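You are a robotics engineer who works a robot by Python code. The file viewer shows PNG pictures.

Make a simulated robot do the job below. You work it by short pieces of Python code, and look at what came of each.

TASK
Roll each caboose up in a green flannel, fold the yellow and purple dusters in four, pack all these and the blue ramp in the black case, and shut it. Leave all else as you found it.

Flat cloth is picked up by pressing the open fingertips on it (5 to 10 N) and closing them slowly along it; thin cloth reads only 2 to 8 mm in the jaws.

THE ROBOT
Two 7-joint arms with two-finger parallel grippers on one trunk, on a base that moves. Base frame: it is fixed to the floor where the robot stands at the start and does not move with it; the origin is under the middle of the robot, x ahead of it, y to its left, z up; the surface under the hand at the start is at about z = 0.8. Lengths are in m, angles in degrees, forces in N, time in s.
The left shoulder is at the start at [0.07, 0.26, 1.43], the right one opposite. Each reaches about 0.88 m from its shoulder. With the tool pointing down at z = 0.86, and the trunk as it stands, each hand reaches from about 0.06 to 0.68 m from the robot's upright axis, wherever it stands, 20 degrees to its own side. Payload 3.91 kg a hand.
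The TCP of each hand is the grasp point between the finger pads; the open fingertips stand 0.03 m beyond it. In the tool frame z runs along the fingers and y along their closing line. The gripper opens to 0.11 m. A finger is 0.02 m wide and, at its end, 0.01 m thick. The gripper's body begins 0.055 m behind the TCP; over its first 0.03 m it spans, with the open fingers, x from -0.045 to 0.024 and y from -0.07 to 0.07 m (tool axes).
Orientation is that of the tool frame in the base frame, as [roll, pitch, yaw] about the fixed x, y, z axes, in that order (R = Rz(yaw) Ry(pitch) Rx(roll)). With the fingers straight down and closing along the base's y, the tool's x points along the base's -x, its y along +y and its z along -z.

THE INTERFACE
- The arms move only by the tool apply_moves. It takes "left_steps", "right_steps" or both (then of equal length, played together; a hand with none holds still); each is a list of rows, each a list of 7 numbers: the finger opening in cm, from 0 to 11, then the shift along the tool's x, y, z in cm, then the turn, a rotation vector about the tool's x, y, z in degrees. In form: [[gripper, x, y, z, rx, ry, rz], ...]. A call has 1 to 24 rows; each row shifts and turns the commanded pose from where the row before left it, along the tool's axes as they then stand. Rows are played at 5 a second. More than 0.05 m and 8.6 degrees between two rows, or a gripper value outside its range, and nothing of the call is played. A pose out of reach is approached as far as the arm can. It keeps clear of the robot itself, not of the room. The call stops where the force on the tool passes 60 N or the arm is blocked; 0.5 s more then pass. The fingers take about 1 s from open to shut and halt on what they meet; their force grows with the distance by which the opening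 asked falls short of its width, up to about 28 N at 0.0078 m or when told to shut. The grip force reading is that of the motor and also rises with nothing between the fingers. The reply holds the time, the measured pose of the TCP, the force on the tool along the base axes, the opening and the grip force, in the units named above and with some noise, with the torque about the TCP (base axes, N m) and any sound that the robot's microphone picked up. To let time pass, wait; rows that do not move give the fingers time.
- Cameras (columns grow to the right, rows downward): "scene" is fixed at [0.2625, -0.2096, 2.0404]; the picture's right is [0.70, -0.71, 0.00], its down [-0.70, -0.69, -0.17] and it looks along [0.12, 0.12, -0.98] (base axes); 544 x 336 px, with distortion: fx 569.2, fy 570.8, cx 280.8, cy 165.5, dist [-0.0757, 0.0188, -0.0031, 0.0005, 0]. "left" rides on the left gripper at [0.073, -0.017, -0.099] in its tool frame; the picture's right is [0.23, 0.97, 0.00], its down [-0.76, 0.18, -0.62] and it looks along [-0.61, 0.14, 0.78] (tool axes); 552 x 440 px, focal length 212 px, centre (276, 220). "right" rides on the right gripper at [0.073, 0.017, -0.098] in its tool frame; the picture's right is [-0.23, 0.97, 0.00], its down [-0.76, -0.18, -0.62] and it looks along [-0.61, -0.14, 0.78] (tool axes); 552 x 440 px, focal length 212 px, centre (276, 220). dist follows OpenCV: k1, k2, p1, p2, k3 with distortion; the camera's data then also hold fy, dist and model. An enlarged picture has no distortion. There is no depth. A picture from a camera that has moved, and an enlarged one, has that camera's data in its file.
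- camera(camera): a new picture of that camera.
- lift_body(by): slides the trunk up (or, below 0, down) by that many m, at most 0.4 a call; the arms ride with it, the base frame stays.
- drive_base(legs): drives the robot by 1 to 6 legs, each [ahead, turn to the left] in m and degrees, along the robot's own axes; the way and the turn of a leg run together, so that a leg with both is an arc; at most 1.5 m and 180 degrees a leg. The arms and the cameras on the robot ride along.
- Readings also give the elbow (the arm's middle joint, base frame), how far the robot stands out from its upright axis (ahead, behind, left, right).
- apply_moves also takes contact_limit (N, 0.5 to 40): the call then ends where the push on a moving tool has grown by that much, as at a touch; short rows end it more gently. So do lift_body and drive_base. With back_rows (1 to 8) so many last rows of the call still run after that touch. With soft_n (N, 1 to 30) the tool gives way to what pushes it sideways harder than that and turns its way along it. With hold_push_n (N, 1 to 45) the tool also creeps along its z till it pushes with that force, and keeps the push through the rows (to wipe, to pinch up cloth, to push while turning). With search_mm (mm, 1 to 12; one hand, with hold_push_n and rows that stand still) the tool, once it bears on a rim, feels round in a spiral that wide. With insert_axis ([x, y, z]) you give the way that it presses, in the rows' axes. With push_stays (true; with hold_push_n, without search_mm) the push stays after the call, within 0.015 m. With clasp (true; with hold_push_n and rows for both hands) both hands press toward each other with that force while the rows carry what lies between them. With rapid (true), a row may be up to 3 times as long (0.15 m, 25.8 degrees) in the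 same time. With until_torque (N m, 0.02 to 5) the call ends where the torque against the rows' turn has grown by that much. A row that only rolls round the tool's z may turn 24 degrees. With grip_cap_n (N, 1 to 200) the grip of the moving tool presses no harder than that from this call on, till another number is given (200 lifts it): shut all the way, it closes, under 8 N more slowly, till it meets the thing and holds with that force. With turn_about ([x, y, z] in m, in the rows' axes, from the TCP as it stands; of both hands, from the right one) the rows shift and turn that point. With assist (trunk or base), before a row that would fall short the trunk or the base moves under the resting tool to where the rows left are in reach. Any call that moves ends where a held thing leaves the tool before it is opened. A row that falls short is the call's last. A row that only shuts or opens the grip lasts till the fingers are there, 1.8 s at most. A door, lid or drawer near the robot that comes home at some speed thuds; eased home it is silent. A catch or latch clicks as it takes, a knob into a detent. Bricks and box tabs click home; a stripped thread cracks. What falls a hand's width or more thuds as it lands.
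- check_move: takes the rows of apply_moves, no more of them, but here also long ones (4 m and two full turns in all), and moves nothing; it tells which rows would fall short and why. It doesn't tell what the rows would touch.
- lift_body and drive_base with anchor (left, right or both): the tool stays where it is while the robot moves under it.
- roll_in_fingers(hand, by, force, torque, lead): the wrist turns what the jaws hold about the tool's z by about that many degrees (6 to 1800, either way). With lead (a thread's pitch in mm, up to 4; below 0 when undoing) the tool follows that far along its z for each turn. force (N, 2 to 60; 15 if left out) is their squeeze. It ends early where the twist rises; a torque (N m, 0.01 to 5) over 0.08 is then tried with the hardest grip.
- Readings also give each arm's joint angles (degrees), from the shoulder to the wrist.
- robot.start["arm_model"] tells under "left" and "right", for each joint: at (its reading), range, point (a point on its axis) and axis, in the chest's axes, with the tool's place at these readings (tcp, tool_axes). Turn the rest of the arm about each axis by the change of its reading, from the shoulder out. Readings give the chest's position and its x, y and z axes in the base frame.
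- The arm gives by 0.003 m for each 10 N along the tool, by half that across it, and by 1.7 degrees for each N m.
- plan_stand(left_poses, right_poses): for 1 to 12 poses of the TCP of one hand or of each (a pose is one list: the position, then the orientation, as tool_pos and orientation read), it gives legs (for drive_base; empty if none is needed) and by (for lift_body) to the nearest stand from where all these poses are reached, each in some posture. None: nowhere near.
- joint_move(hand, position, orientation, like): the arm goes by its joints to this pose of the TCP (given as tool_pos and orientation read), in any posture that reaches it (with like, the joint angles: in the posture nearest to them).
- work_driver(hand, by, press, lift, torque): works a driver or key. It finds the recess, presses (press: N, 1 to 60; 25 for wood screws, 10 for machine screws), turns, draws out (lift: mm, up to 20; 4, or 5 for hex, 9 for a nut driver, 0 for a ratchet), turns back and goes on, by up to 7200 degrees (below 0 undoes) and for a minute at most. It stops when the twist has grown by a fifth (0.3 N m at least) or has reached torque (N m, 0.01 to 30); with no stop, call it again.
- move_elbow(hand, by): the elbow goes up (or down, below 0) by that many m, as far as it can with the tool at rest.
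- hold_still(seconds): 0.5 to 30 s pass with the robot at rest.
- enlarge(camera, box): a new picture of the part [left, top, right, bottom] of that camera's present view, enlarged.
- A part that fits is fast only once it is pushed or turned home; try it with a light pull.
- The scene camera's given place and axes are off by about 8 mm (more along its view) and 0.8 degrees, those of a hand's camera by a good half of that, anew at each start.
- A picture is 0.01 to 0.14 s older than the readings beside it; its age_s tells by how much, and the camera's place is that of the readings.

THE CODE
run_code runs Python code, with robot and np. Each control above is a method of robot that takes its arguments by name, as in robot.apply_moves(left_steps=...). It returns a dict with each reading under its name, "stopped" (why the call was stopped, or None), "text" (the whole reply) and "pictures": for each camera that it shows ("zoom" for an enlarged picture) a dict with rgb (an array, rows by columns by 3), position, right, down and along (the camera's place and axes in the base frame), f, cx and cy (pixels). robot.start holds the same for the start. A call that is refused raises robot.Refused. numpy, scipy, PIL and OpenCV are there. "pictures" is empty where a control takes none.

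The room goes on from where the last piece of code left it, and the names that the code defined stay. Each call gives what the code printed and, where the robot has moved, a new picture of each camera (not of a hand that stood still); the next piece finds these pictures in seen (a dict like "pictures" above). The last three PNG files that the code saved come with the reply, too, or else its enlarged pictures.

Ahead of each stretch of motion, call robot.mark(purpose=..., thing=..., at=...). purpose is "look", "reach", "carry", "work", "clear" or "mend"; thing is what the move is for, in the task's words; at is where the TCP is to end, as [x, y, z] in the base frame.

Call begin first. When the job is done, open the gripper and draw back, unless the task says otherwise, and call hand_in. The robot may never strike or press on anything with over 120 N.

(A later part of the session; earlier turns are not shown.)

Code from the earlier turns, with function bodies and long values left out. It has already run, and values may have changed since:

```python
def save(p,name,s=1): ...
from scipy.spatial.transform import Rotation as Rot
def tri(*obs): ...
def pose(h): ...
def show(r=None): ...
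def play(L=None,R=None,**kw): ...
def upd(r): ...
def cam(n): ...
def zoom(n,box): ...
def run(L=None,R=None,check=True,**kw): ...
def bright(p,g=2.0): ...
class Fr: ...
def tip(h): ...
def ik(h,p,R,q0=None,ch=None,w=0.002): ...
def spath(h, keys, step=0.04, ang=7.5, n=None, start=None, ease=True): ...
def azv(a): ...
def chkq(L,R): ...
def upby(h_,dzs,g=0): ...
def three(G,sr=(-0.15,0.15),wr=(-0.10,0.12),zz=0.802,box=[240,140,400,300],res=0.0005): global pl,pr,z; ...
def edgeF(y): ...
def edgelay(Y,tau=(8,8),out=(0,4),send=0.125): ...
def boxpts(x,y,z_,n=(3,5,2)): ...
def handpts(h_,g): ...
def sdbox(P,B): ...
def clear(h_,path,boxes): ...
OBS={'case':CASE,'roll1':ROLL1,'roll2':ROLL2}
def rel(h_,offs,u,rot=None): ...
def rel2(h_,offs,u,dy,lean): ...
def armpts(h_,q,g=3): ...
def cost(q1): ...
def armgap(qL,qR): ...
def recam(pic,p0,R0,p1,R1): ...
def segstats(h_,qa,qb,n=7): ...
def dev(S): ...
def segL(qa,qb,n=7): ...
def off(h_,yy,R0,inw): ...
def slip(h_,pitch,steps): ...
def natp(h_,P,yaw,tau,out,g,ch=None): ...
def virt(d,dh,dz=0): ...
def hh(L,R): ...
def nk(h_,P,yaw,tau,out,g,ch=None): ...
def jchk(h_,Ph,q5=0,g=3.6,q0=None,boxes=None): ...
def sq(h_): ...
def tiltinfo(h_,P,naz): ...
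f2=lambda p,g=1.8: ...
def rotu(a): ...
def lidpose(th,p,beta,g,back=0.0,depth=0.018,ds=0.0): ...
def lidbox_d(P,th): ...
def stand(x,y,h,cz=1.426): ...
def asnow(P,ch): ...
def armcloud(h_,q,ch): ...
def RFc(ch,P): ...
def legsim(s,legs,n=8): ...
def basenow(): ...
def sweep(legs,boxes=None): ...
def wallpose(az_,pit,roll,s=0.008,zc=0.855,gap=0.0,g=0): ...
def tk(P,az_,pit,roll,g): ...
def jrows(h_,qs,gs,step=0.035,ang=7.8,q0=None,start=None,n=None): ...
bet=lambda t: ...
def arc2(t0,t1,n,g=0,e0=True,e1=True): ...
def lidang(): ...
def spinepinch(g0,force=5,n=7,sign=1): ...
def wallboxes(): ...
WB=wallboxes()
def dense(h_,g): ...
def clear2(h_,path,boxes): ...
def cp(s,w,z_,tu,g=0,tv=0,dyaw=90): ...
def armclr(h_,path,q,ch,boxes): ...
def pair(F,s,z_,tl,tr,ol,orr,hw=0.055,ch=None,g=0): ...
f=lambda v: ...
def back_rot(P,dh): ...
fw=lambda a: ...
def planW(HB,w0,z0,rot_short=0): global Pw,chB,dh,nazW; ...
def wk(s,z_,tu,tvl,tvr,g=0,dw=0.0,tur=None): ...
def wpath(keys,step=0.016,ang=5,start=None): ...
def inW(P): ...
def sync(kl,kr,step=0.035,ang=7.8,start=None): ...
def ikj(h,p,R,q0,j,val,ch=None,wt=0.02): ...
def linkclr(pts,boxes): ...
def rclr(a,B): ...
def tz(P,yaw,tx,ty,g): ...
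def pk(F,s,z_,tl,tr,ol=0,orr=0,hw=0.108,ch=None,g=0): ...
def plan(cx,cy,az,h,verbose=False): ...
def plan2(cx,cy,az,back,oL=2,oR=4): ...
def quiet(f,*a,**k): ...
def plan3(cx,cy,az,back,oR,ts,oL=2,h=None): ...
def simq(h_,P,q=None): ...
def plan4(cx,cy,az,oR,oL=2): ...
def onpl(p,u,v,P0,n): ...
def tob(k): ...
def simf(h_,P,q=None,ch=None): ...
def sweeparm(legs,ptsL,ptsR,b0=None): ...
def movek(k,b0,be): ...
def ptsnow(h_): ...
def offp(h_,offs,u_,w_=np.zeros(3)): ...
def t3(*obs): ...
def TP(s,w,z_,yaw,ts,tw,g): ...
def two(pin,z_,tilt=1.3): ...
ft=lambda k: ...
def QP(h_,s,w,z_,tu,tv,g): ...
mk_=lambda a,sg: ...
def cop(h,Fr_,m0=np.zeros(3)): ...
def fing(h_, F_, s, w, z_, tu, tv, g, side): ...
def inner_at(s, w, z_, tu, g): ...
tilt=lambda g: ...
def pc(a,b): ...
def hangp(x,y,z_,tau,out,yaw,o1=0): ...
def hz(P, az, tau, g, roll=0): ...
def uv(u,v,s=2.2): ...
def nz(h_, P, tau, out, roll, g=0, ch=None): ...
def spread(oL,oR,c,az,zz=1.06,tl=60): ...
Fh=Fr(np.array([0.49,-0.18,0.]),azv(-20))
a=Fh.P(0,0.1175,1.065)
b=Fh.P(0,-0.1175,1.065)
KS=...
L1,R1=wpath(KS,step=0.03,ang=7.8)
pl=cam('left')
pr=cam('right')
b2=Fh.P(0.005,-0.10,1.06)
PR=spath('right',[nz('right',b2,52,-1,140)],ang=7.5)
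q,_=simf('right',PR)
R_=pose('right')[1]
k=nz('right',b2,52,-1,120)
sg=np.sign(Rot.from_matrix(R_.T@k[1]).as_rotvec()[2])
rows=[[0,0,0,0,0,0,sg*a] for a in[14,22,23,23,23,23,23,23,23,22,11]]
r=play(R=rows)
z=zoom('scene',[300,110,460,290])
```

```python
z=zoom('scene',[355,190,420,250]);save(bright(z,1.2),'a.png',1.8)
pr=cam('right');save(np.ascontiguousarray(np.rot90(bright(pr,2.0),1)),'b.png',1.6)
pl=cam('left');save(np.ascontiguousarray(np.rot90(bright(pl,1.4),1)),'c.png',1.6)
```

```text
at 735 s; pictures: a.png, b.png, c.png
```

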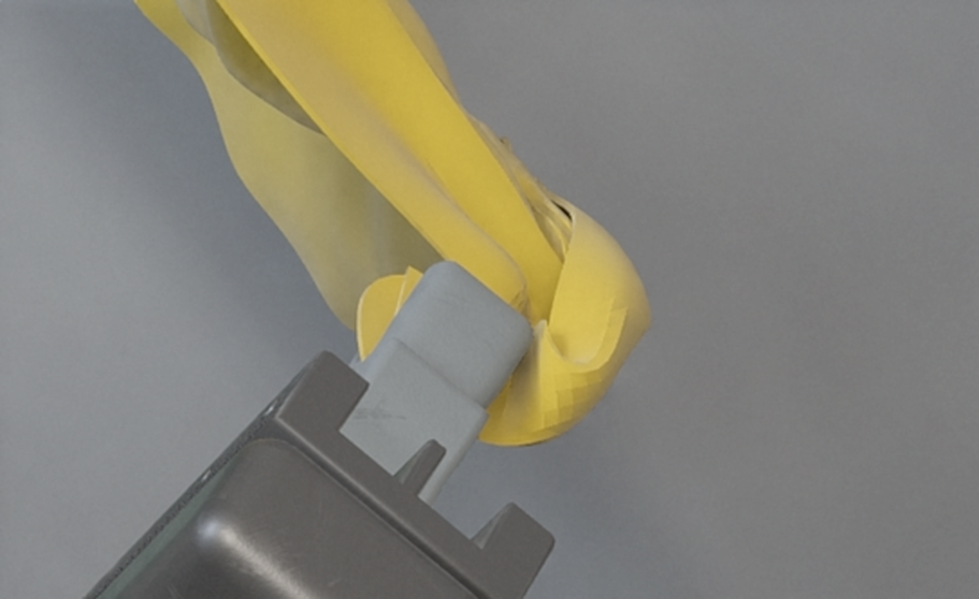

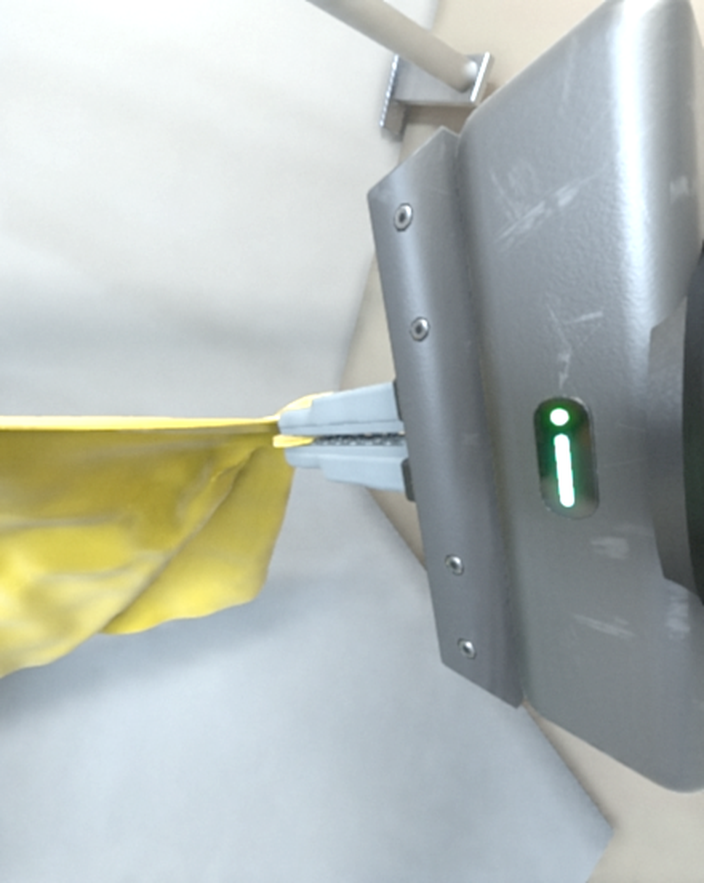

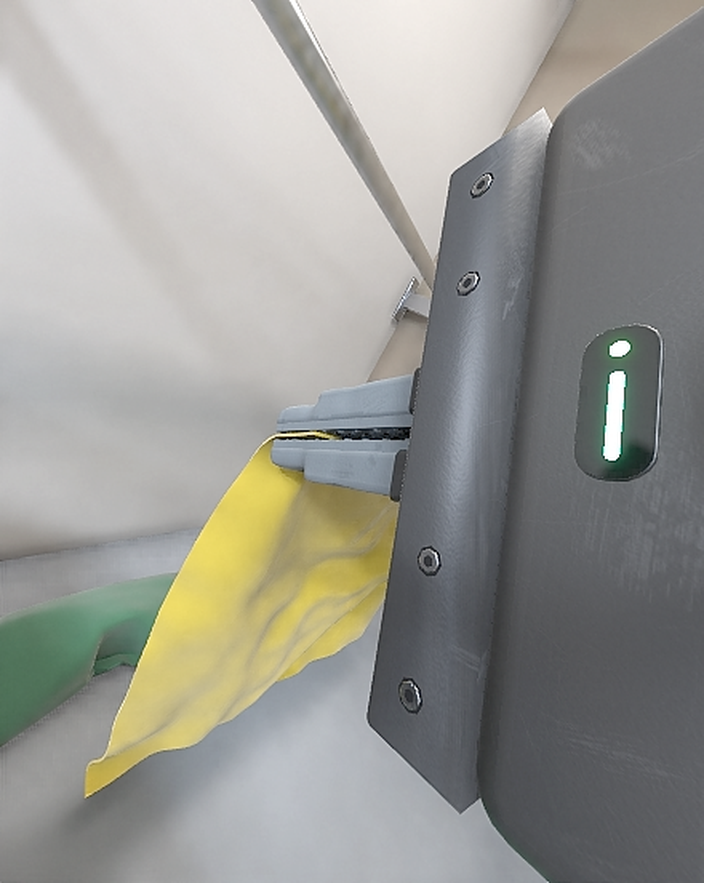

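```python
rows=[[0,0,0,0,0,0,a] for a in[14,20,20,11]]
print(robot.check_move(right_steps=rows)['text'])
r=play(R=rows);show(r)
z=zoom('scene',[320,130,440,270]);save(bright(z,1.2),'a.png',1.8)
pr=cam('right');save(bright(pr,2.0),'b.png',1.6)
pl=cam('left');save(np.ascontiguousarray(np.rot90(bright(pl,1.4),1)),'c.png',1.6)
```

```text
every row is in reach
  !! stops so far: 1
left [0.5061, -0.0565, 1.0786] [116.7, 3.0, 63.6] F [0.7, 0.4, 0.2] w 0.0019 gf 28.0 el [0.247, 0.294, 1.1] q [21.2, 22.1, -63.2, 115.2, 36.4, -56.8, -70.4]
right [0.4366, -0.2782, 1.0781] [152.3, -45.6, 41.2] F [-0.2, 0.1, -0.1] w 0.0026 gf 27.7 el [0.015, -0.245, 1.058] q [-3.5, -9.8, -2.3, 125.3, -12.8, -71.6, 151.8]
t 736.0 base [-0.0266, -0.0397, -9.9] chest [-0.0283, -0.0392, 1.4313] out [0.56, 0.28, 0.45, 0.32]
at 738 s; pictures: scene, right, a.png, b.png, c.png
```

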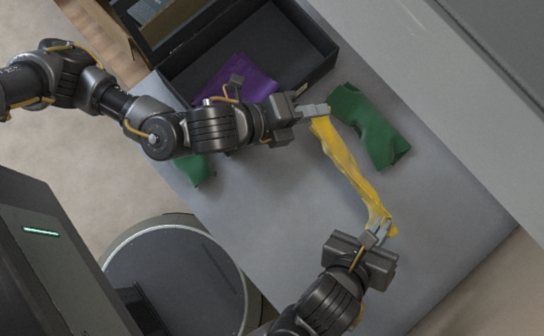

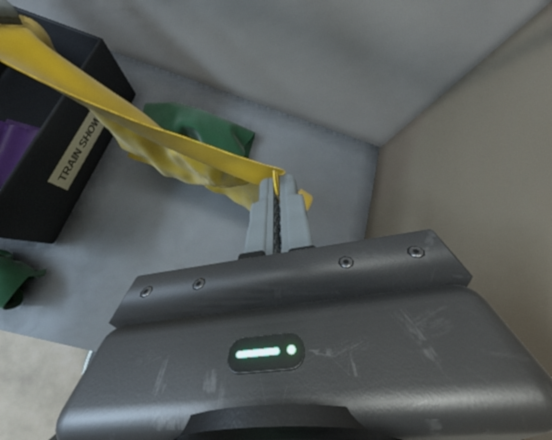

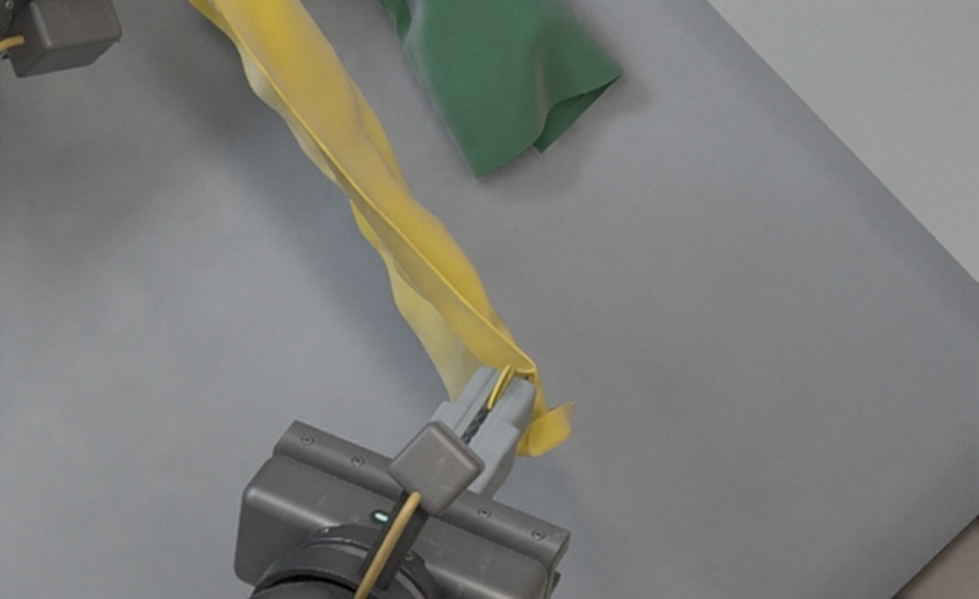

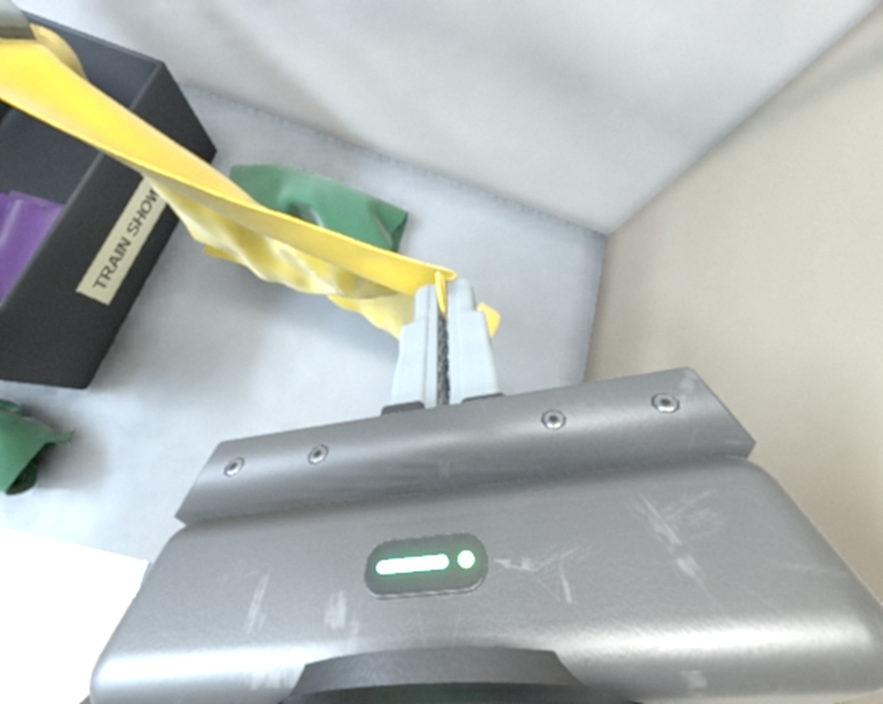

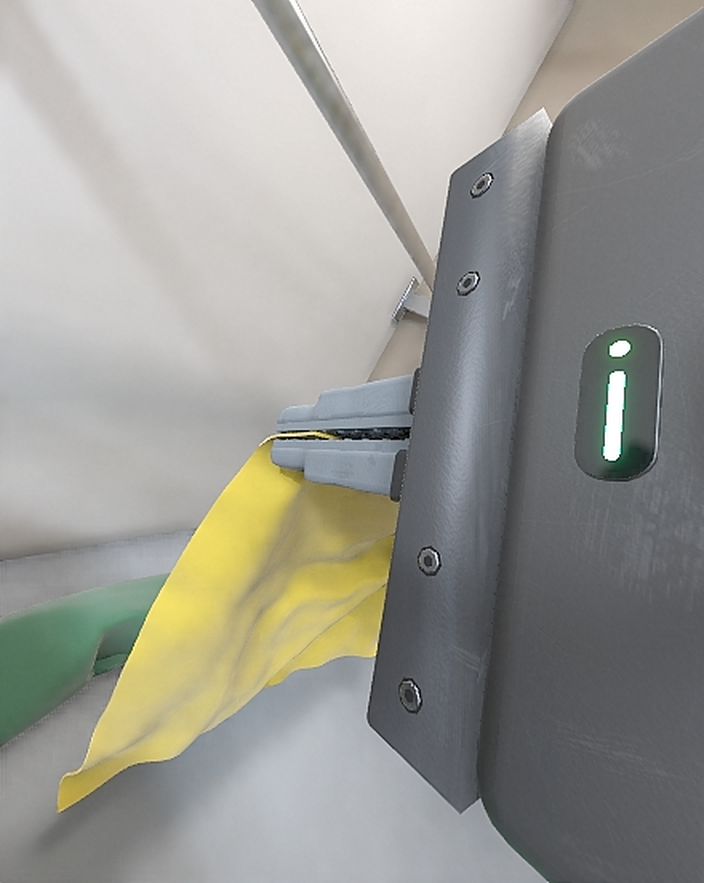

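```python
def lk(F,s,z_,tl,tr,oL,oR,rl=-80,rr=-150,hw=0.119,dsr=0.0,w0=0.0):
    return nz('left',F.P(s,w0+hw,z_),tl,oL,rl),nz('right',F.P(s+dsr,w0-hw,z_),tr,oR,rr)
print(Fh.loc(tip('left')),Fh.loc(tip('right')))
R_=pose('right')[1]
for rr in(-150,-155,-160):print(rr,np.degrees(Rot.from_matrix(R_.T@nz('right',tip('right'),52,-1,rr)[1]).as_rotvec()).round())
def layfold(oL,oR,rr=-155):
    K=[(0.0,1.063,61,52,1),(-0.035,1.058,59,52,1),(-0.06,1.035,54,48,1),(-0.105,0.985,44,40,1),(-0.14,0.94,35,33,1),(-0.175,0.905,29,28,1),(-0.135,0.898,25,24,1),(-0.085,0.868,16,15,1),(-0.057,0.83,7,7,1),(-0.047,0.8065,2,2,1)]
    return [lk(Fh,s,z_,tl,tr,oL,oR,rr=rr) for s,z_,tl,tr,f in K]
for oL,oR in((4,2),(2,4),(0,6),(6,8)):
    KS=layfold(oL,oR);L1,R1=wpath(KS,step=0.022,ang=6);print(oL,oR);simf('left',L1);simf('right',R1)
clear('left',L1,OBS);clear2('left',L1,WB)
```

```text
[-0.0006  0.1179  1.0651] [ 0.0048 -0.1006  1.0595]
-150 [-0.  0. -5.]
-155 [-0.  0.  0.]
-160 [-0.  0.  5.]
4 2
left 21 err 0.0 j2 margin 4.3 near sing 4.3 j4 122.0 j5 9.0 43.0 j6 -85.0 -59.0 wall 0.595 {'lid': 0.067, 'rail': 0.205} end [ 20.  -7. -28.  63.   9. -82. -82.] [0.23 0.12 1.09]
right 21 err 0.0 j2 margin -0.0 near sing 3.1 j4 132.0 j5 5.0 55.0 j6 -86.0 -70.0 wall 0.148 {'lid': 0.431, 'rail': 0.25} end [ 12.  -7. -21.  74.  46. -84. 116.] [ 0.11 -0.27  1.07]
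2 4
left 21 err 0.0 j2 margin 6.3 near sing 6.3 j4 122.0 j5 -13.0 32.0 j6 -84.0 -58.0 wall 0.608 {'lid': 0.065, 'rail': 0.203} end [ 21.  -6. -25.  63. -12. -82. -66.] [0.23 0.13 1.09]
right 21 err 0.0 j2 margin -0.0 near sing 2.0 j4 132.0 j5 17.0 84.0 j6 -83.0 -68.0 wall 0.164 {'lid': 0.405, 'rail': 0.251} end [ 14. -10. -20.  70.  62. -80. 101.] [ 0.12 -0.25  1.08]
0 6
left 22 err 0.0 j2 margin 9.4 near sing 9.8 j4 122.0 j5 -44.0 30.0 j6 -82.0 -58.0 wall 0.62 {'lid': 0.06, 'rail': 0.2} end [ 24.  -3. -24.  59. -37. -78. -44.] [0.26 0.14 1.1 ]
right 22 err 0.0026 j2 margin -4.2 near sing None j4 132.0 j5 18.0 84.0 j6 -79.0 -66.0 wall 0.214 {'lid': 0.389, 'rail': 0.252} end [ 14. -10. -22.  69.  64. -79. 100.] [ 0.12 -0.25  1.08]
6 8
left 22 err 0.0 j2 margin 2.2 near sing 3.2 j4 121.0 j5 25.0 56.0 j6 -84.0 -58.0 wall 0.581 {'lid': 0.068, 'rail': 0.208} end [ 20.  -9. -30.  61.  25. -81. -96.] [0.22 0.1  1.09]
right 22 err 0.002 j2 margin -6.6 near sing 6.7 j4 131.0 j5 20.0 84.0 j6 -82.0 -64.0 wall 0.186 {'lid': 0.382, 'rail': 0.253} end [ 14. -10. -24.  68.  67. -78. 100.] [ 0.13 -0.25  1.08]
left {'case': (0.012, 22), 'roll1': (0.061, 22), 'roll2': (0.074, 14), 'wall': 0.361, 'minz': 0.8051}
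left {'near': (0.038, 18), 'far': (0.157, 22), 'front': (0.021, 22), 'back': (0.179, 13), 'lid': (0.163, 10), 'minz': 0.8051}
at 738 s; pictures: none, as the robot has not moved
```

```python
u,v=551-810/1.6,60/1.6
X,res=tri((pl,u,v),(pr,207/1.6,252/1.6));print('K3',Fh.loc(X),res)
X,res=tri((z,573/1.8,403/1.8),(pr,500/1.6,320/1.6));print('C1?',Fh.loc(X),res)
def layfold(oL,oR,w0=-0.015,rr=(-158,-185)):
    K=[(0.003,1.052,60,51,0.3),(-0.018,1.035,57,49,0.6),(-0.055,1.017,52,46,1),(-0.09,0.993,46,42,1),(-0.125,0.955,38,36,1),(-0.15,0.925,33,32,1),(-0.177,0.898,29,29,1),(-0.13,0.892,25,25,1),(-0.09,0.866,17,17,1),(-0.066,0.83,8,8,1),(-0.056,0.8065,3,3,1)]
    out=[]
    for i,(s,z_,tl,tr,f) in enumerate(K):
        dz=0.012*min(1,(z_-0.8065)/0.1)
        out.append((nz('left',Fh.P(s,w0*f+0.119,z_),tl,oL,-80),nz('right',Fh.P(s+0.012-dz*0.5,w0*f-0.119+0.012*(1-f),z_+dz),tr,oR,np.interp(i,[0,4,10],[rr[0],rr[0]-3,rr[1]]))))
    return out
for oL,oR in((4,-6),(3,-3),(4,0),(3,2)):
    KS=layfold(oL,oR);L1,R1=wpath(KS,step=0.022,ang=6);print(oL,oR);simf('left',L1);simf('right',R1)
    q=None;j7=[]
    for a,B,g in R1:q=ik('right',a,B,q)[0];j7.append(int(q[6]))
    print('   j7',j7)
clear('left',L1,OBS);clear2('left',L1,WB)
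```

```text
K3 [-0.0074  0.145   0.8493] [0.0002, 0.0002]
C1? [ 0.0332 -0.1237  1.0187] [0.0072, 0.0072]
4 -6
left 21 err 0.0 j2 margin 4.8 near sing 4.8 j4 120.0 j5 3.0 35.0 j6 -84.0 -58.0 wall 0.601 {'lid': 0.066, 'rail': 0.217} end [ 18.  -6. -30.  66.   3. -82. -77.] [0.22 0.12 1.08]
right 21 err 0.0123 j2 margin -16.0 near sing -10.9 j4 129.0 j5 -59.0 21.0 j6 -87.0 -72.0 wall 0.203 {'lid': 0.479, 'rail': 0.252} end [  8.  -8.  -3.  80.  14. -86. 163.] [ 0.09 -0.27  1.07]
   j7 [171, 171, 171, 171, 171, 171, 171, 171, 171, 171, 171, 171, 171, 171, 171, 137, 142, 152, 159, 161, 163]
3 -3
left 21 err 0.0 j2 margin 5.5 near sing 5.5 j4 120.0 j5 -5.0 31.0 j6 -84.0 -58.0 wall 0.606 {'lid': 0.065, 'rail': 0.215} end [ 19.  -6. -28.  66.  -5. -82. -70.] [0.22 0.13 1.08]
right 21 err 0.0055 j2 margin -6.5 near sing 0.8 j4 131.0 j5 -42.0 9.0 j6 -87.0 -72.0 wall 0.187 {'lid': 0.496, 'rail': 0.252} end [  8.  -5.  -8.  80.   9. -86. 172.] [ 0.08 -0.29  1.06]
   j7 [171, 171, 171, 171, 171, 171, 171, 171, 171, 171, 171, 171, 171, 171, 171, 171, 171, 171, 171, 171, 171]
4 0
left 21 err 0.0 j2 margin 4.8 near sing 4.8 j4 120.0 j5 3.0 35.0 j6 -84.0 -58.0 wall 0.601 {'lid': 0.066, 'rail': 0.217} end [ 18.  -6. -30.  66.   3. -82. -77.] [0.22 0.12 1.08]
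right 21 err 0.0 j2 margin -0.0 near sing 5.3 j4 131.0 j5 -10.0 20.0 j6 -87.0 -72.0 wall 0.164 {'lid': 0.478, 'rail': 0.253} end [  9.  -4. -14.  80.  20. -86. 167.] [ 0.09 -0.29  1.06]
   j7 [155, 152, 153, 155, 159, 158, 155, 153, 152, 152, 152, 153, 153, 156, 159, 160, 162, 163, 164, 166, 167]
3 2
left 21 err 0.0 j2 margin 5.5 near sing 5.5 j4 120.0 j5 -5.0 31.0 j6 -84.0 -58.0 wall 0.606 {'lid': 0.065, 'rail': 0.215} end [ 19.  -6. -28.  66.  -5. -82. -70.] [0.22 0.13 1.08]
right 21 err 0.0 j2 margin 0.8 near sing 1.9 j4 131.0 j5 7.0 58.0 j6 -85.0 -70.0 wall 0.156 {'lid': 0.436, 'rail': 0.253} end [ 11.  -8. -17.  75.  52. -82. 139.] [ 0.11 -0.27  1.07]
   j7 [144, 130, 130, 124, 118, 111, 108, 108, 110, 117, 123, 129, 126, 126, 131, 133, 134, 135, 136, 137, 138]
left {'case': (0.007, 21), 'roll1': (0.068, 21), 'roll2': (0.073, 13), 'wall': 0.355, 'minz': 0.8056}
left {'near': (0.041, 17), 'far': (0.172, 21), 'front': (0.017, 21), 'back': (0.182, 12), 'lid': (0.168, 11), 'minz': 0.8056}
at 738 s; pictures: none, as the robot has not moved
```

```python
def lk2(F,s,z_,tl,tr,rr,w0=-0.028,hw=0.119,oL=4,oR=0.7,f=1):
    dz=0.014*min(1,(z_-0.8065)/0.1)
    return (nz('left',F.P(s,w0*f+hw,z_),tl,oL,-80),nz('right',F.P(s+0.012-dz*0.5,w0*f-hw+0.012*(1-f),z_+dz),tr,oR,rr))
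KS=[lk2(Fh,0.008,1.045,59,50,-155,f=0.6),lk2(Fh,-0.012,1.024,55,48,-156),lk2(Fh,-0.05,1.005,50,45,-158),lk2(Fh,-0.085,0.982,44,41,-160),lk2(Fh,-0.118,0.948,37,35,-162),lk2(Fh,-0.138,0.925,33,32,-164)]
L1,R1=wpath(KS,step=0.02,ang=6);simf('left',L1);simf('right',R1);clear2('left',L1,WB)
print([round(float(np.linalg.norm(a[0]+0.03*a[1][:,2]-b[0]-0.03*b[1][:,2])),3) for a,b in zip(L1,R1)])
robot.mark(purpose='work',thing='yellow duster',at=lk2(Fh,-0.05,0.8065,3,3,-175)[0][0].tolist())
r=run(L1,R1)
three(Fh,(-0.2,0.06),(-0.22,0.17),box=[235,130,440,310],res=0.0007)
save(np.hstack([bright(pl,1.3),bright(pr,1.6)]),'b.png',1.4)
```

```text
left 13 err 0.0 j2 margin 28.1 near sing None j4 117.0 j5 13.0 33.0 j6 -75.0 -58.0 wall 0.758 {'lid': 0.065, 'rail': 0.233} end [  6.  20. -56. 115.  13. -75. -61.] [0.16 0.3  1.07]
right 13 err 0.0 j2 margin -0.0 near sing None j4 130.0 j5 -10.0 28.0 j6 -75.0 -73.0 wall 0.154 {'lid': 0.513, 'rail': 0.284} end [-20.  -0. -17. 127.  21. -75. 140.] [-0.1  -0.28  1.07]
left {'near': (0.077, 13), 'far': (0.223, 2), 'front': (0.077, 13), 'back': (0.204, 13), 'lid': (0.182, 13), 'minz': 0.9202}
[0.225, 0.233, 0.237, 0.238, 0.239, 0.238, 0.238, 0.238, 0.238, 0.238, 0.238, 0.238, 0.238]
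left 13 rows; err 0.0 elbow [0.16 0.28 1.07] [0.25 0.3  1.1 ] j5pt y 0.06 j5 13.0 33.0 j6 -75.0 end q [  6.  20. -56. 115.  13. -75. -61.]
right 13 rows; err 0.0 elbow [-0.1  -0.32  1.05] [ 0.02 -0.26  1.07] j5pt y -0.3 j5 -10.0 28.0 j6 -75.0 end q [-20.  -0. -17. 127.  21. -75. 140.]
check: every row is in reach
  !! stops so far: 1
left [0.3774, -0.0388, 0.9506] [146.7, 2.1, 60.9] F [0.2, -1.7, 0.1] w 0.0019 gf 28.3 el [0.17, 0.3, 1.073] q [7.8, 20.7, -57.5, 115.3, 12.1, -75.0, -58.5]
right [0.2992, -0.2739, 0.9637] [169.4, -31.0, 25.1] F [0.5, 2.1, 0.8] w 0.0026 gf 28.1 el [-0.104, -0.247, 1.07] q [-21.3, -5.6, -11.9, 126.8, 17.3, -73.6, 136.3]
t 741.8 base [-0.0266, -0.0397, -9.9] chest [-0.0284, -0.0394, 1.4309] out [0.43, 0.28, 0.44, 0.32]
at 742 s; pictures: scene, right, left, a.png, b.png
```

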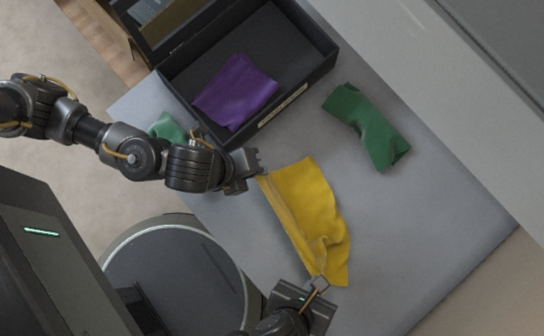

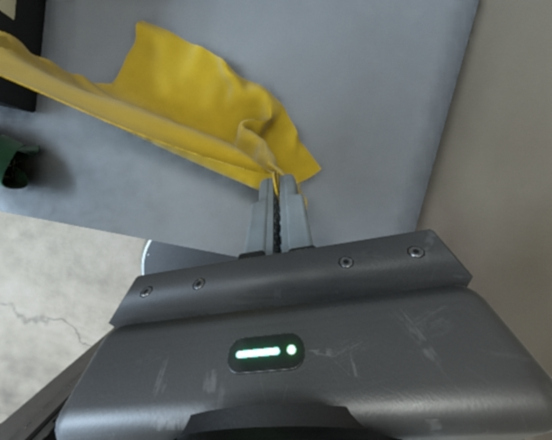

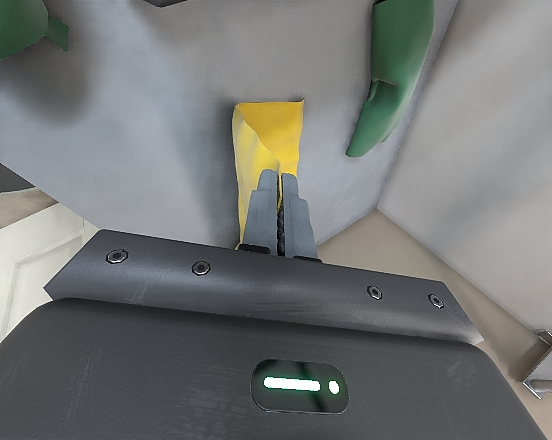

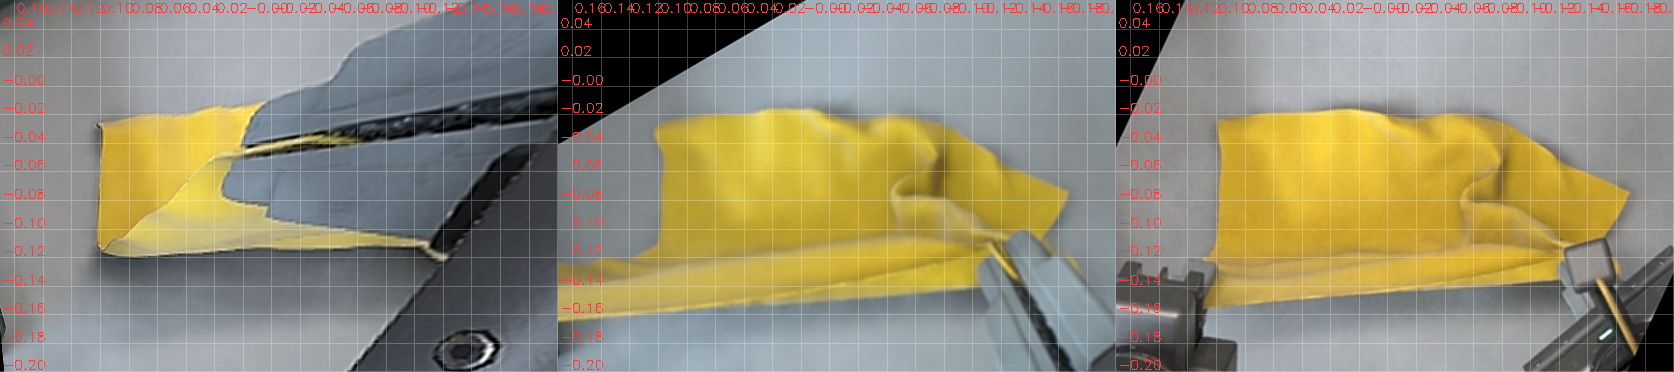

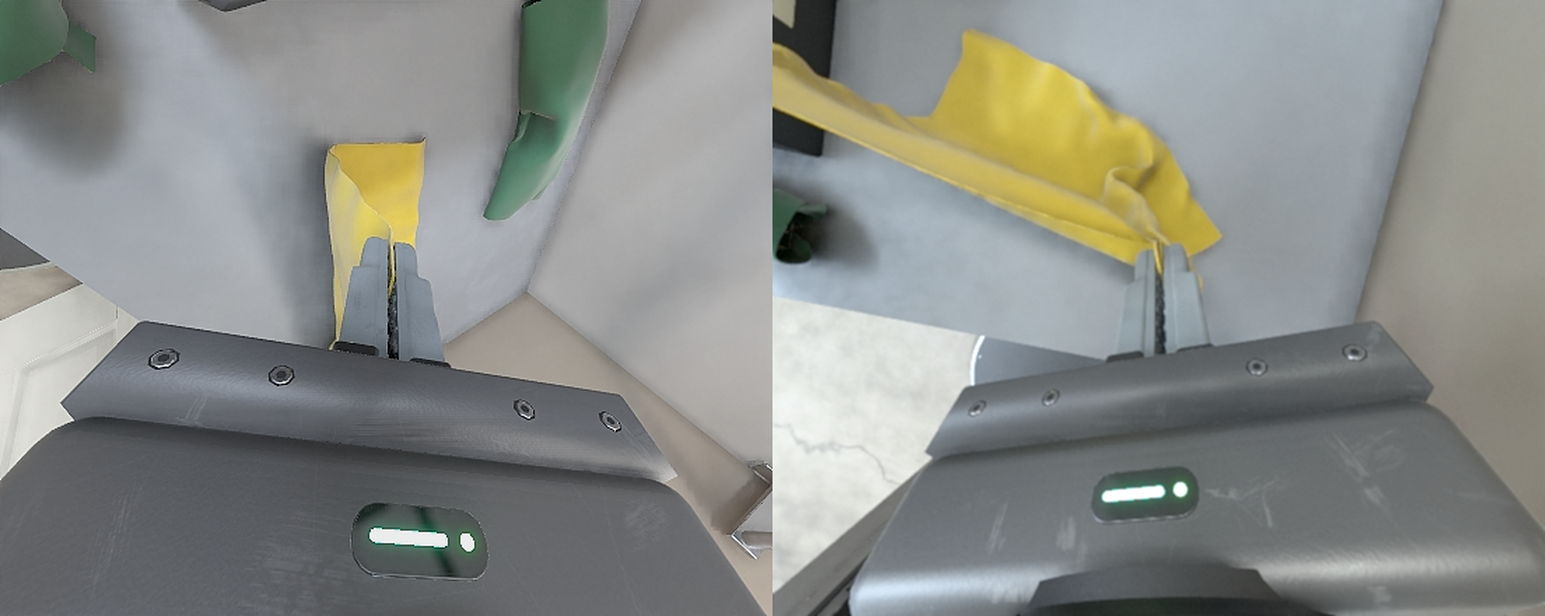

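```python
tl=tip('left');tr=tip('right')
k=(nz('left',tl+[0,-0.002,-0.008],33,4,-80),nz('right',Fh.P(-0.133,-0.143,0.927),42,0.7,-180))
L1,R1=wpath([k],step=0.02,ang=6);simf('left',L1);simf('right',R1)
robot.mark(purpose='mend',thing='yellow duster',at=(k[1][0]-0.08*azv(-9.9)).tolist())
r=run(L1,R1)
r=upd(robot.drive_base(legs=[[-0.08,0]]));show(r)
three(Fh,(-0.26,0.02),(-0.24,0.15),box=[225,130,430,320],res=0.0007)
save(np.hstack([bright(pl,1.3),bright(pr,1.6)]),'b.png',1.4);print(Fh.loc(tip('left')),Fh.loc(tip('right')))
```

```text
left 5 err 0.0 j2 margin 28.7 near sing None j4 115.0 j5 11.0 12.0 j6 -75.0 -74.0 wall 0.774 {'lid': 0.142, 'rail': 0.322} end [  7.  20. -56. 114.  11. -74. -59.] [0.16 0.3  1.07]
right 5 err 0.0 j2 margin -0.0 near sing None j4 127.0 j5 -11.0 3.0 j6 -71.0 -56.0 wall 0.223 {'lid': 0.519, 'rail': 0.392} end [-27.  -7.  -2. 124. -11. -56. 171.] [-0.14 -0.24  1.08]
left 5 rows; err 0.0 elbow [0.16 0.3  1.07] [0.17 0.3  1.07] j5pt y 0.08 j5 11.0 12.0 j6 -75.0 end q [  7.  20. -56. 114.  11. -74. -59.]
right 5 rows; err 0.0 elbow [-0.14 -0.24  1.07] [-0.11 -0.24  1.08] j5pt y -0.28 j5 -11.0 3.0 j6 -71.0 end q [-27.  -7.  -2. 124. -11. -56. 171.]
check: every row is in reach
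  !! stops so far: 1
left [0.3767, -0.0406, 0.9427] [146.9, 2.5, 60.9] F [0.3, 0.1, -0.2] w 0.0019 gf 27.6 el [0.163, 0.298, 1.071] q [6.8, 20.1, -56.3, 113.9, 10.9, -73.5, -58.5]
right [0.2954, -0.2725, 0.9492] [179.4, -41.6, 6.5] F [-0.1, 0.1, 0.5] w 0.0026 gf 28.0 el [-0.1349, -0.231, 1.083] q [-26.9, -8.0, -1.3, 123.9, -11.0, -57.0, 169.9]
t 743.9 base [-0.0266, -0.0397, -9.9] chest [-0.0286, -0.0401, 1.431] out [0.43, 0.28, 0.44, 0.32]
  !! stops so far: 1
left [0.299, -0.0262, 0.9424] [146.9, 2.5, 60.9] F [0.1, 0.4, 0.8] w 0.0019 gf 27.8 el [0.084, 0.312, 1.071] q [6.9, 20.1, -56.4, 114.0, 11.0, -73.5, -58.5]
right [0.2182, -0.2579, 0.9489] [179.3, -41.5, 6.7] F [0.0, 0.0, 0.2] w 0.0026 gf 27.7 el [-0.217, -0.232, 1.081] q [-26.7, -5.4, -4.0, 124.0, -8.2, -57.1, 170.9]
t 746.4 base [-0.1085, -0.0276, -9.7] chest [-0.1057, -0.0259, 1.4309] out [0.43, 0.28, 0.44, 0.32]
[-0.2161  0.0755  0.9173] [-0.2108 -0.1576  0.9264]
at 747 s; pictures: scene, right, left, a.png, b.png
```

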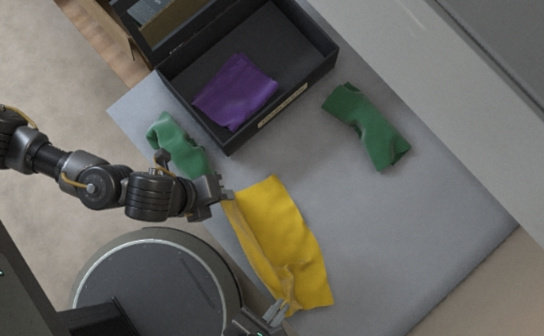

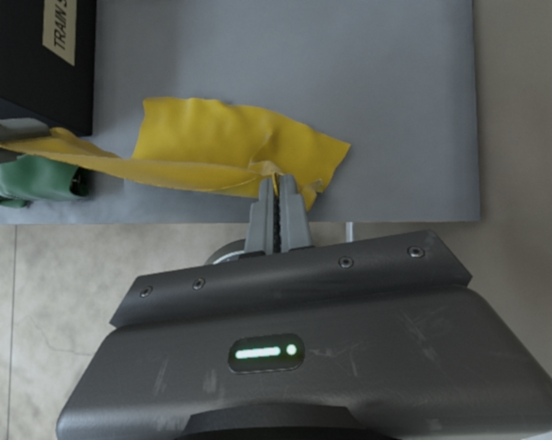

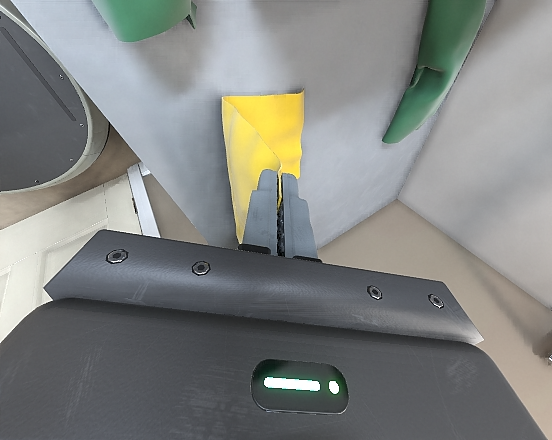

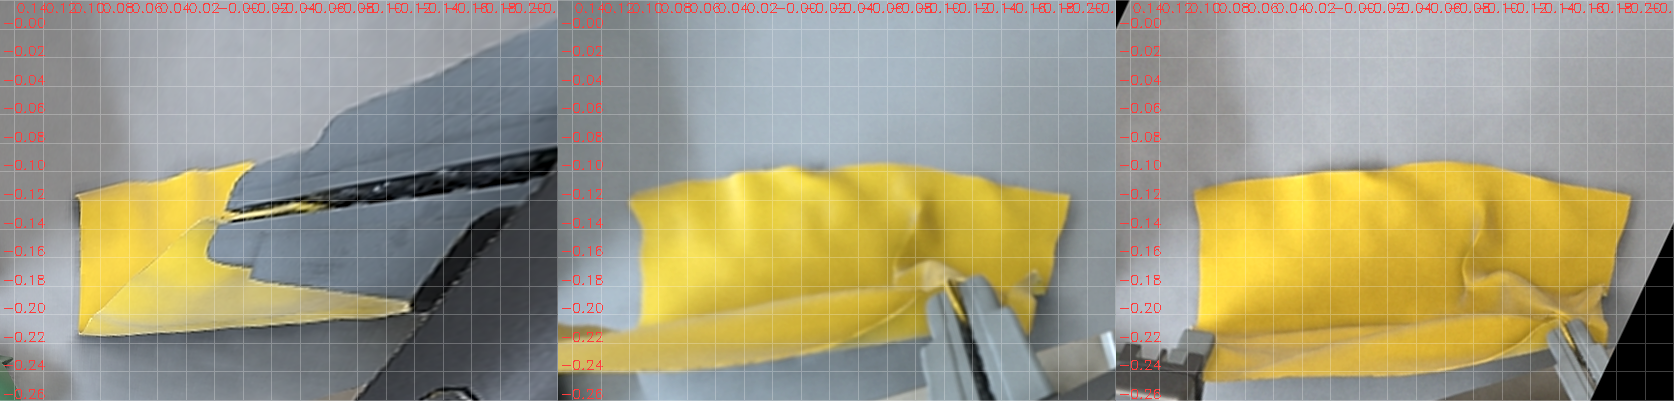

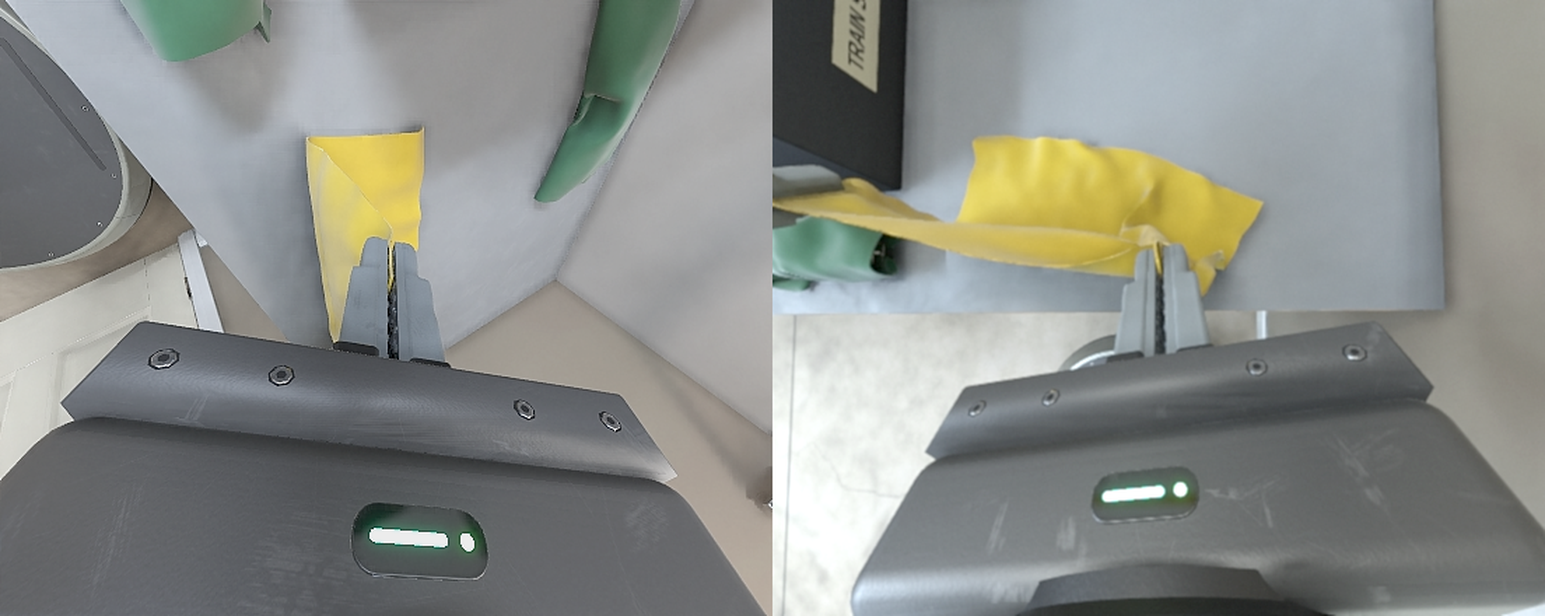

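```python
def fk2(s,z_,tl,tr,rr,oL=4,oR=1,ds=0.008,dz=0.01,wl=0.079,wr=-0.155):
    return (nz('left',Fh.P(s,wl,z_),tl,oL,-80),nz('right',Fh.P(s+ds,wr,z_+dz),tr,oR,rr))
for oR,rr in((1,-172),(2,-175),(3,-178)):
    KS=[fk2(-0.232,0.903,29,37,-176,oR=oR,wl=0.076,wr=-0.157),fk2(-0.244,0.890,27,33,-174,oR=oR,wl=0.076,wr=-0.157),fk2(-0.205,0.888,25,29,rr,oR=oR),fk2(-0.168,0.865,17,20,rr,oR=oR,ds=0.01),fk2(-0.148,0.835,9,11,rr,oR=oR,ds=0.012,dz=0.004,wl=0.081,wr=-0.153)]
    KE=[fk2(-0.138,0.8065,3,4,rr,oR=oR,ds=0.012,dz=0,wl=0.082,wr=-0.153)]
    L1,R1=wpath(KS+KE,step=0.018,ang=5);print(oR,rr);simf('left',L1);simf('right',R1)
    q=None;j7=[]
    for a,B,g in R1:q=ik('right',a,B,q)[0];j7.append(int(q[6]))
    print('   j7',j7)
clear('left',L1,OBS);clear2('left',L1,WB);print(chkq(L1,R1))
```

```text
1 -172
left 13 err 0.0 j2 margin 5.6 near sing 5.6 j4 114.0 j5 -4.0 9.0 j6 -84.0 -74.0 wall 0.616 {'lid': 0.2, 'rail': 0.282} end [ 19.  -6. -31.  66.  -4. -82. -70.] [0.14 0.14 1.08]
right 13 err 0.0 j2 margin 1.7 near sing 6.3 j4 124.0 j5 -7.0 22.0 j6 -85.0 -59.0 wall 0.173 {'lid': 0.485, 'rail': 0.325} end [  7.  -2. -16.  82.  20. -85. 156.] [-0.   -0.28  1.06]
   j7 [168, 163, 157, 153, 152, 153, 155, 156, 156, 156, 156, 156, 156]
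2 -175
left 13 err 0.0 j2 margin 5.6 near sing 5.6 j4 114.0 j5 -4.0 9.0 j6 -84.0 -74.0 wall 0.616 {'lid': 0.2, 'rail': 0.282} end [ 19.  -6. -31.  66.  -4. -82. -70.] [0.14 0.14 1.08]
right 13 err 0.0 j2 margin 0.0 near sing 5.7 j4 124.0 j5 -6.0 36.0 j6 -85.0 -59.0 wall 0.172 {'lid': 0.467, 'rail': 0.326} end [  8.  -3. -19.  81.  33. -85. 149.] [ 0.   -0.28  1.06]
   j7 [166, 158, 151, 147, 144, 145, 147, 148, 149, 149, 149, 149, 149]
3 -178
left 13 err 0.0 j2 margin 5.6 near sing 5.6 j4 114.0 j5 -4.0 9.0 j6 -84.0 -74.0 wall 0.616 {'lid': 0.2, 'rail': 0.282} end [ 19.  -6. -31.  66.  -4. -82. -70.] [0.14 0.14 1.08]
right 13 err 0.0 j2 margin -0.0 near sing 4.8 j4 124.0 j5 -5.0 49.0 j6 -84.0 -59.0 wall 0.174 {'lid': 0.452, 'rail': 0.326} end [  9.  -4. -20.  79.  43. -84. 144.] [ 0.01 -0.27  1.06]
   j7 [165, 154, 147, 143, 140, 139, 141, 142, 143, 143, 143, 143, 143]
left {'case': (0.008, 13), 'roll1': (0.141, 13), 'roll2': (0.061, 13), 'wall': 0.356, 'minz': 0.8054}
left {'near': (0.021, 13), 'far': (0.246, 13), 'front': (0.018, 13), 'back': (0.209, 5), 'lid': (0.202, 6), 'minz': 0.8054}
every row is in reach
at 747 s; pictures: scene
```

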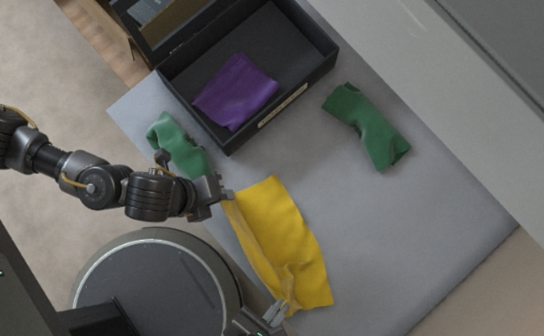

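```python
oR,rr=1.5,-178
KS=[fk2(-0.232,0.903,29,37,-176,oR=oR,wl=0.076,wr=-0.157),fk2(-0.244,0.890,27,33,-176,oR=oR,wl=0.076,wr=-0.157),fk2(-0.205,0.888,25,29,rr,oR=oR),fk2(-0.168,0.865,17,20,rr,oR=oR,ds=0.01),fk2(-0.150,0.835,9,11,rr,oR=oR,ds=0.012,dz=0.004,wl=0.081,wr=-0.153)]
L1,R1=wpath(KS,step=0.018,ang=5)
robot.mark(purpose='work',thing='yellow duster',at=L1[-1][0].tolist())
r=run(L1,R1)
three(Fh,(-0.28,-0.04),(-0.24,0.15),box=[215,140,400,330],res=0.0007)
save(np.hstack([bright(pl,1.3),bright(pr,1.6)]),'b.png',1.4);print(Fh.loc(tip('left')),Fh.loc(tip('right')))
```

```text
left 11 rows; err 0.0 elbow [0.06 0.17 1.06] [0.11 0.31 1.07] j5pt y 0.01 j5 -4.0 9.0 j6 -84.0 end q [ 13.  -2. -33.  80.  -4. -84. -69.]
right 11 rows; err 0.0 elbow [-0.21 -0.29  1.05] [-0.04 -0.22  1.08] j5pt y -0.26 j5 -7.0 31.0 j6 -85.0 end q [  2.  -0. -20.  94.  30. -85. 156.]
check: every row is in reach
  !! stops so far: 1
left [0.3713, -0.0516, 0.8659] [170.4, -2.3, 64.1] F [0.6, 0.1, 0.2] w 0.0019 gf 28.2 el [0.114, 0.168, 1.071] q [13.6, -2.1, -32.7, 80.0, -5.5, -84.0, -67.8]
right [0.3014, -0.2757, 0.8709] [178.2, -11.1, 4.4] F [-0.2, 0.2, 0.7] w 0.0026 gf 28.1 el [-0.032, -0.28, 1.056] q [3.0, -1.8, -21.2, 93.1, 41.0, -84.4, 145.8]
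t 749.5 base [-0.1084, -0.0276, -9.7] chest [-0.1074, -0.0256, 1.4313] out [0.53, 0.28, 0.32, 0.32]
[-0.1504  0.0807  0.8363] [-0.1388 -0.1529  0.8415]
at 750 s; pictures: scene, right, left, a.png, b.png
```

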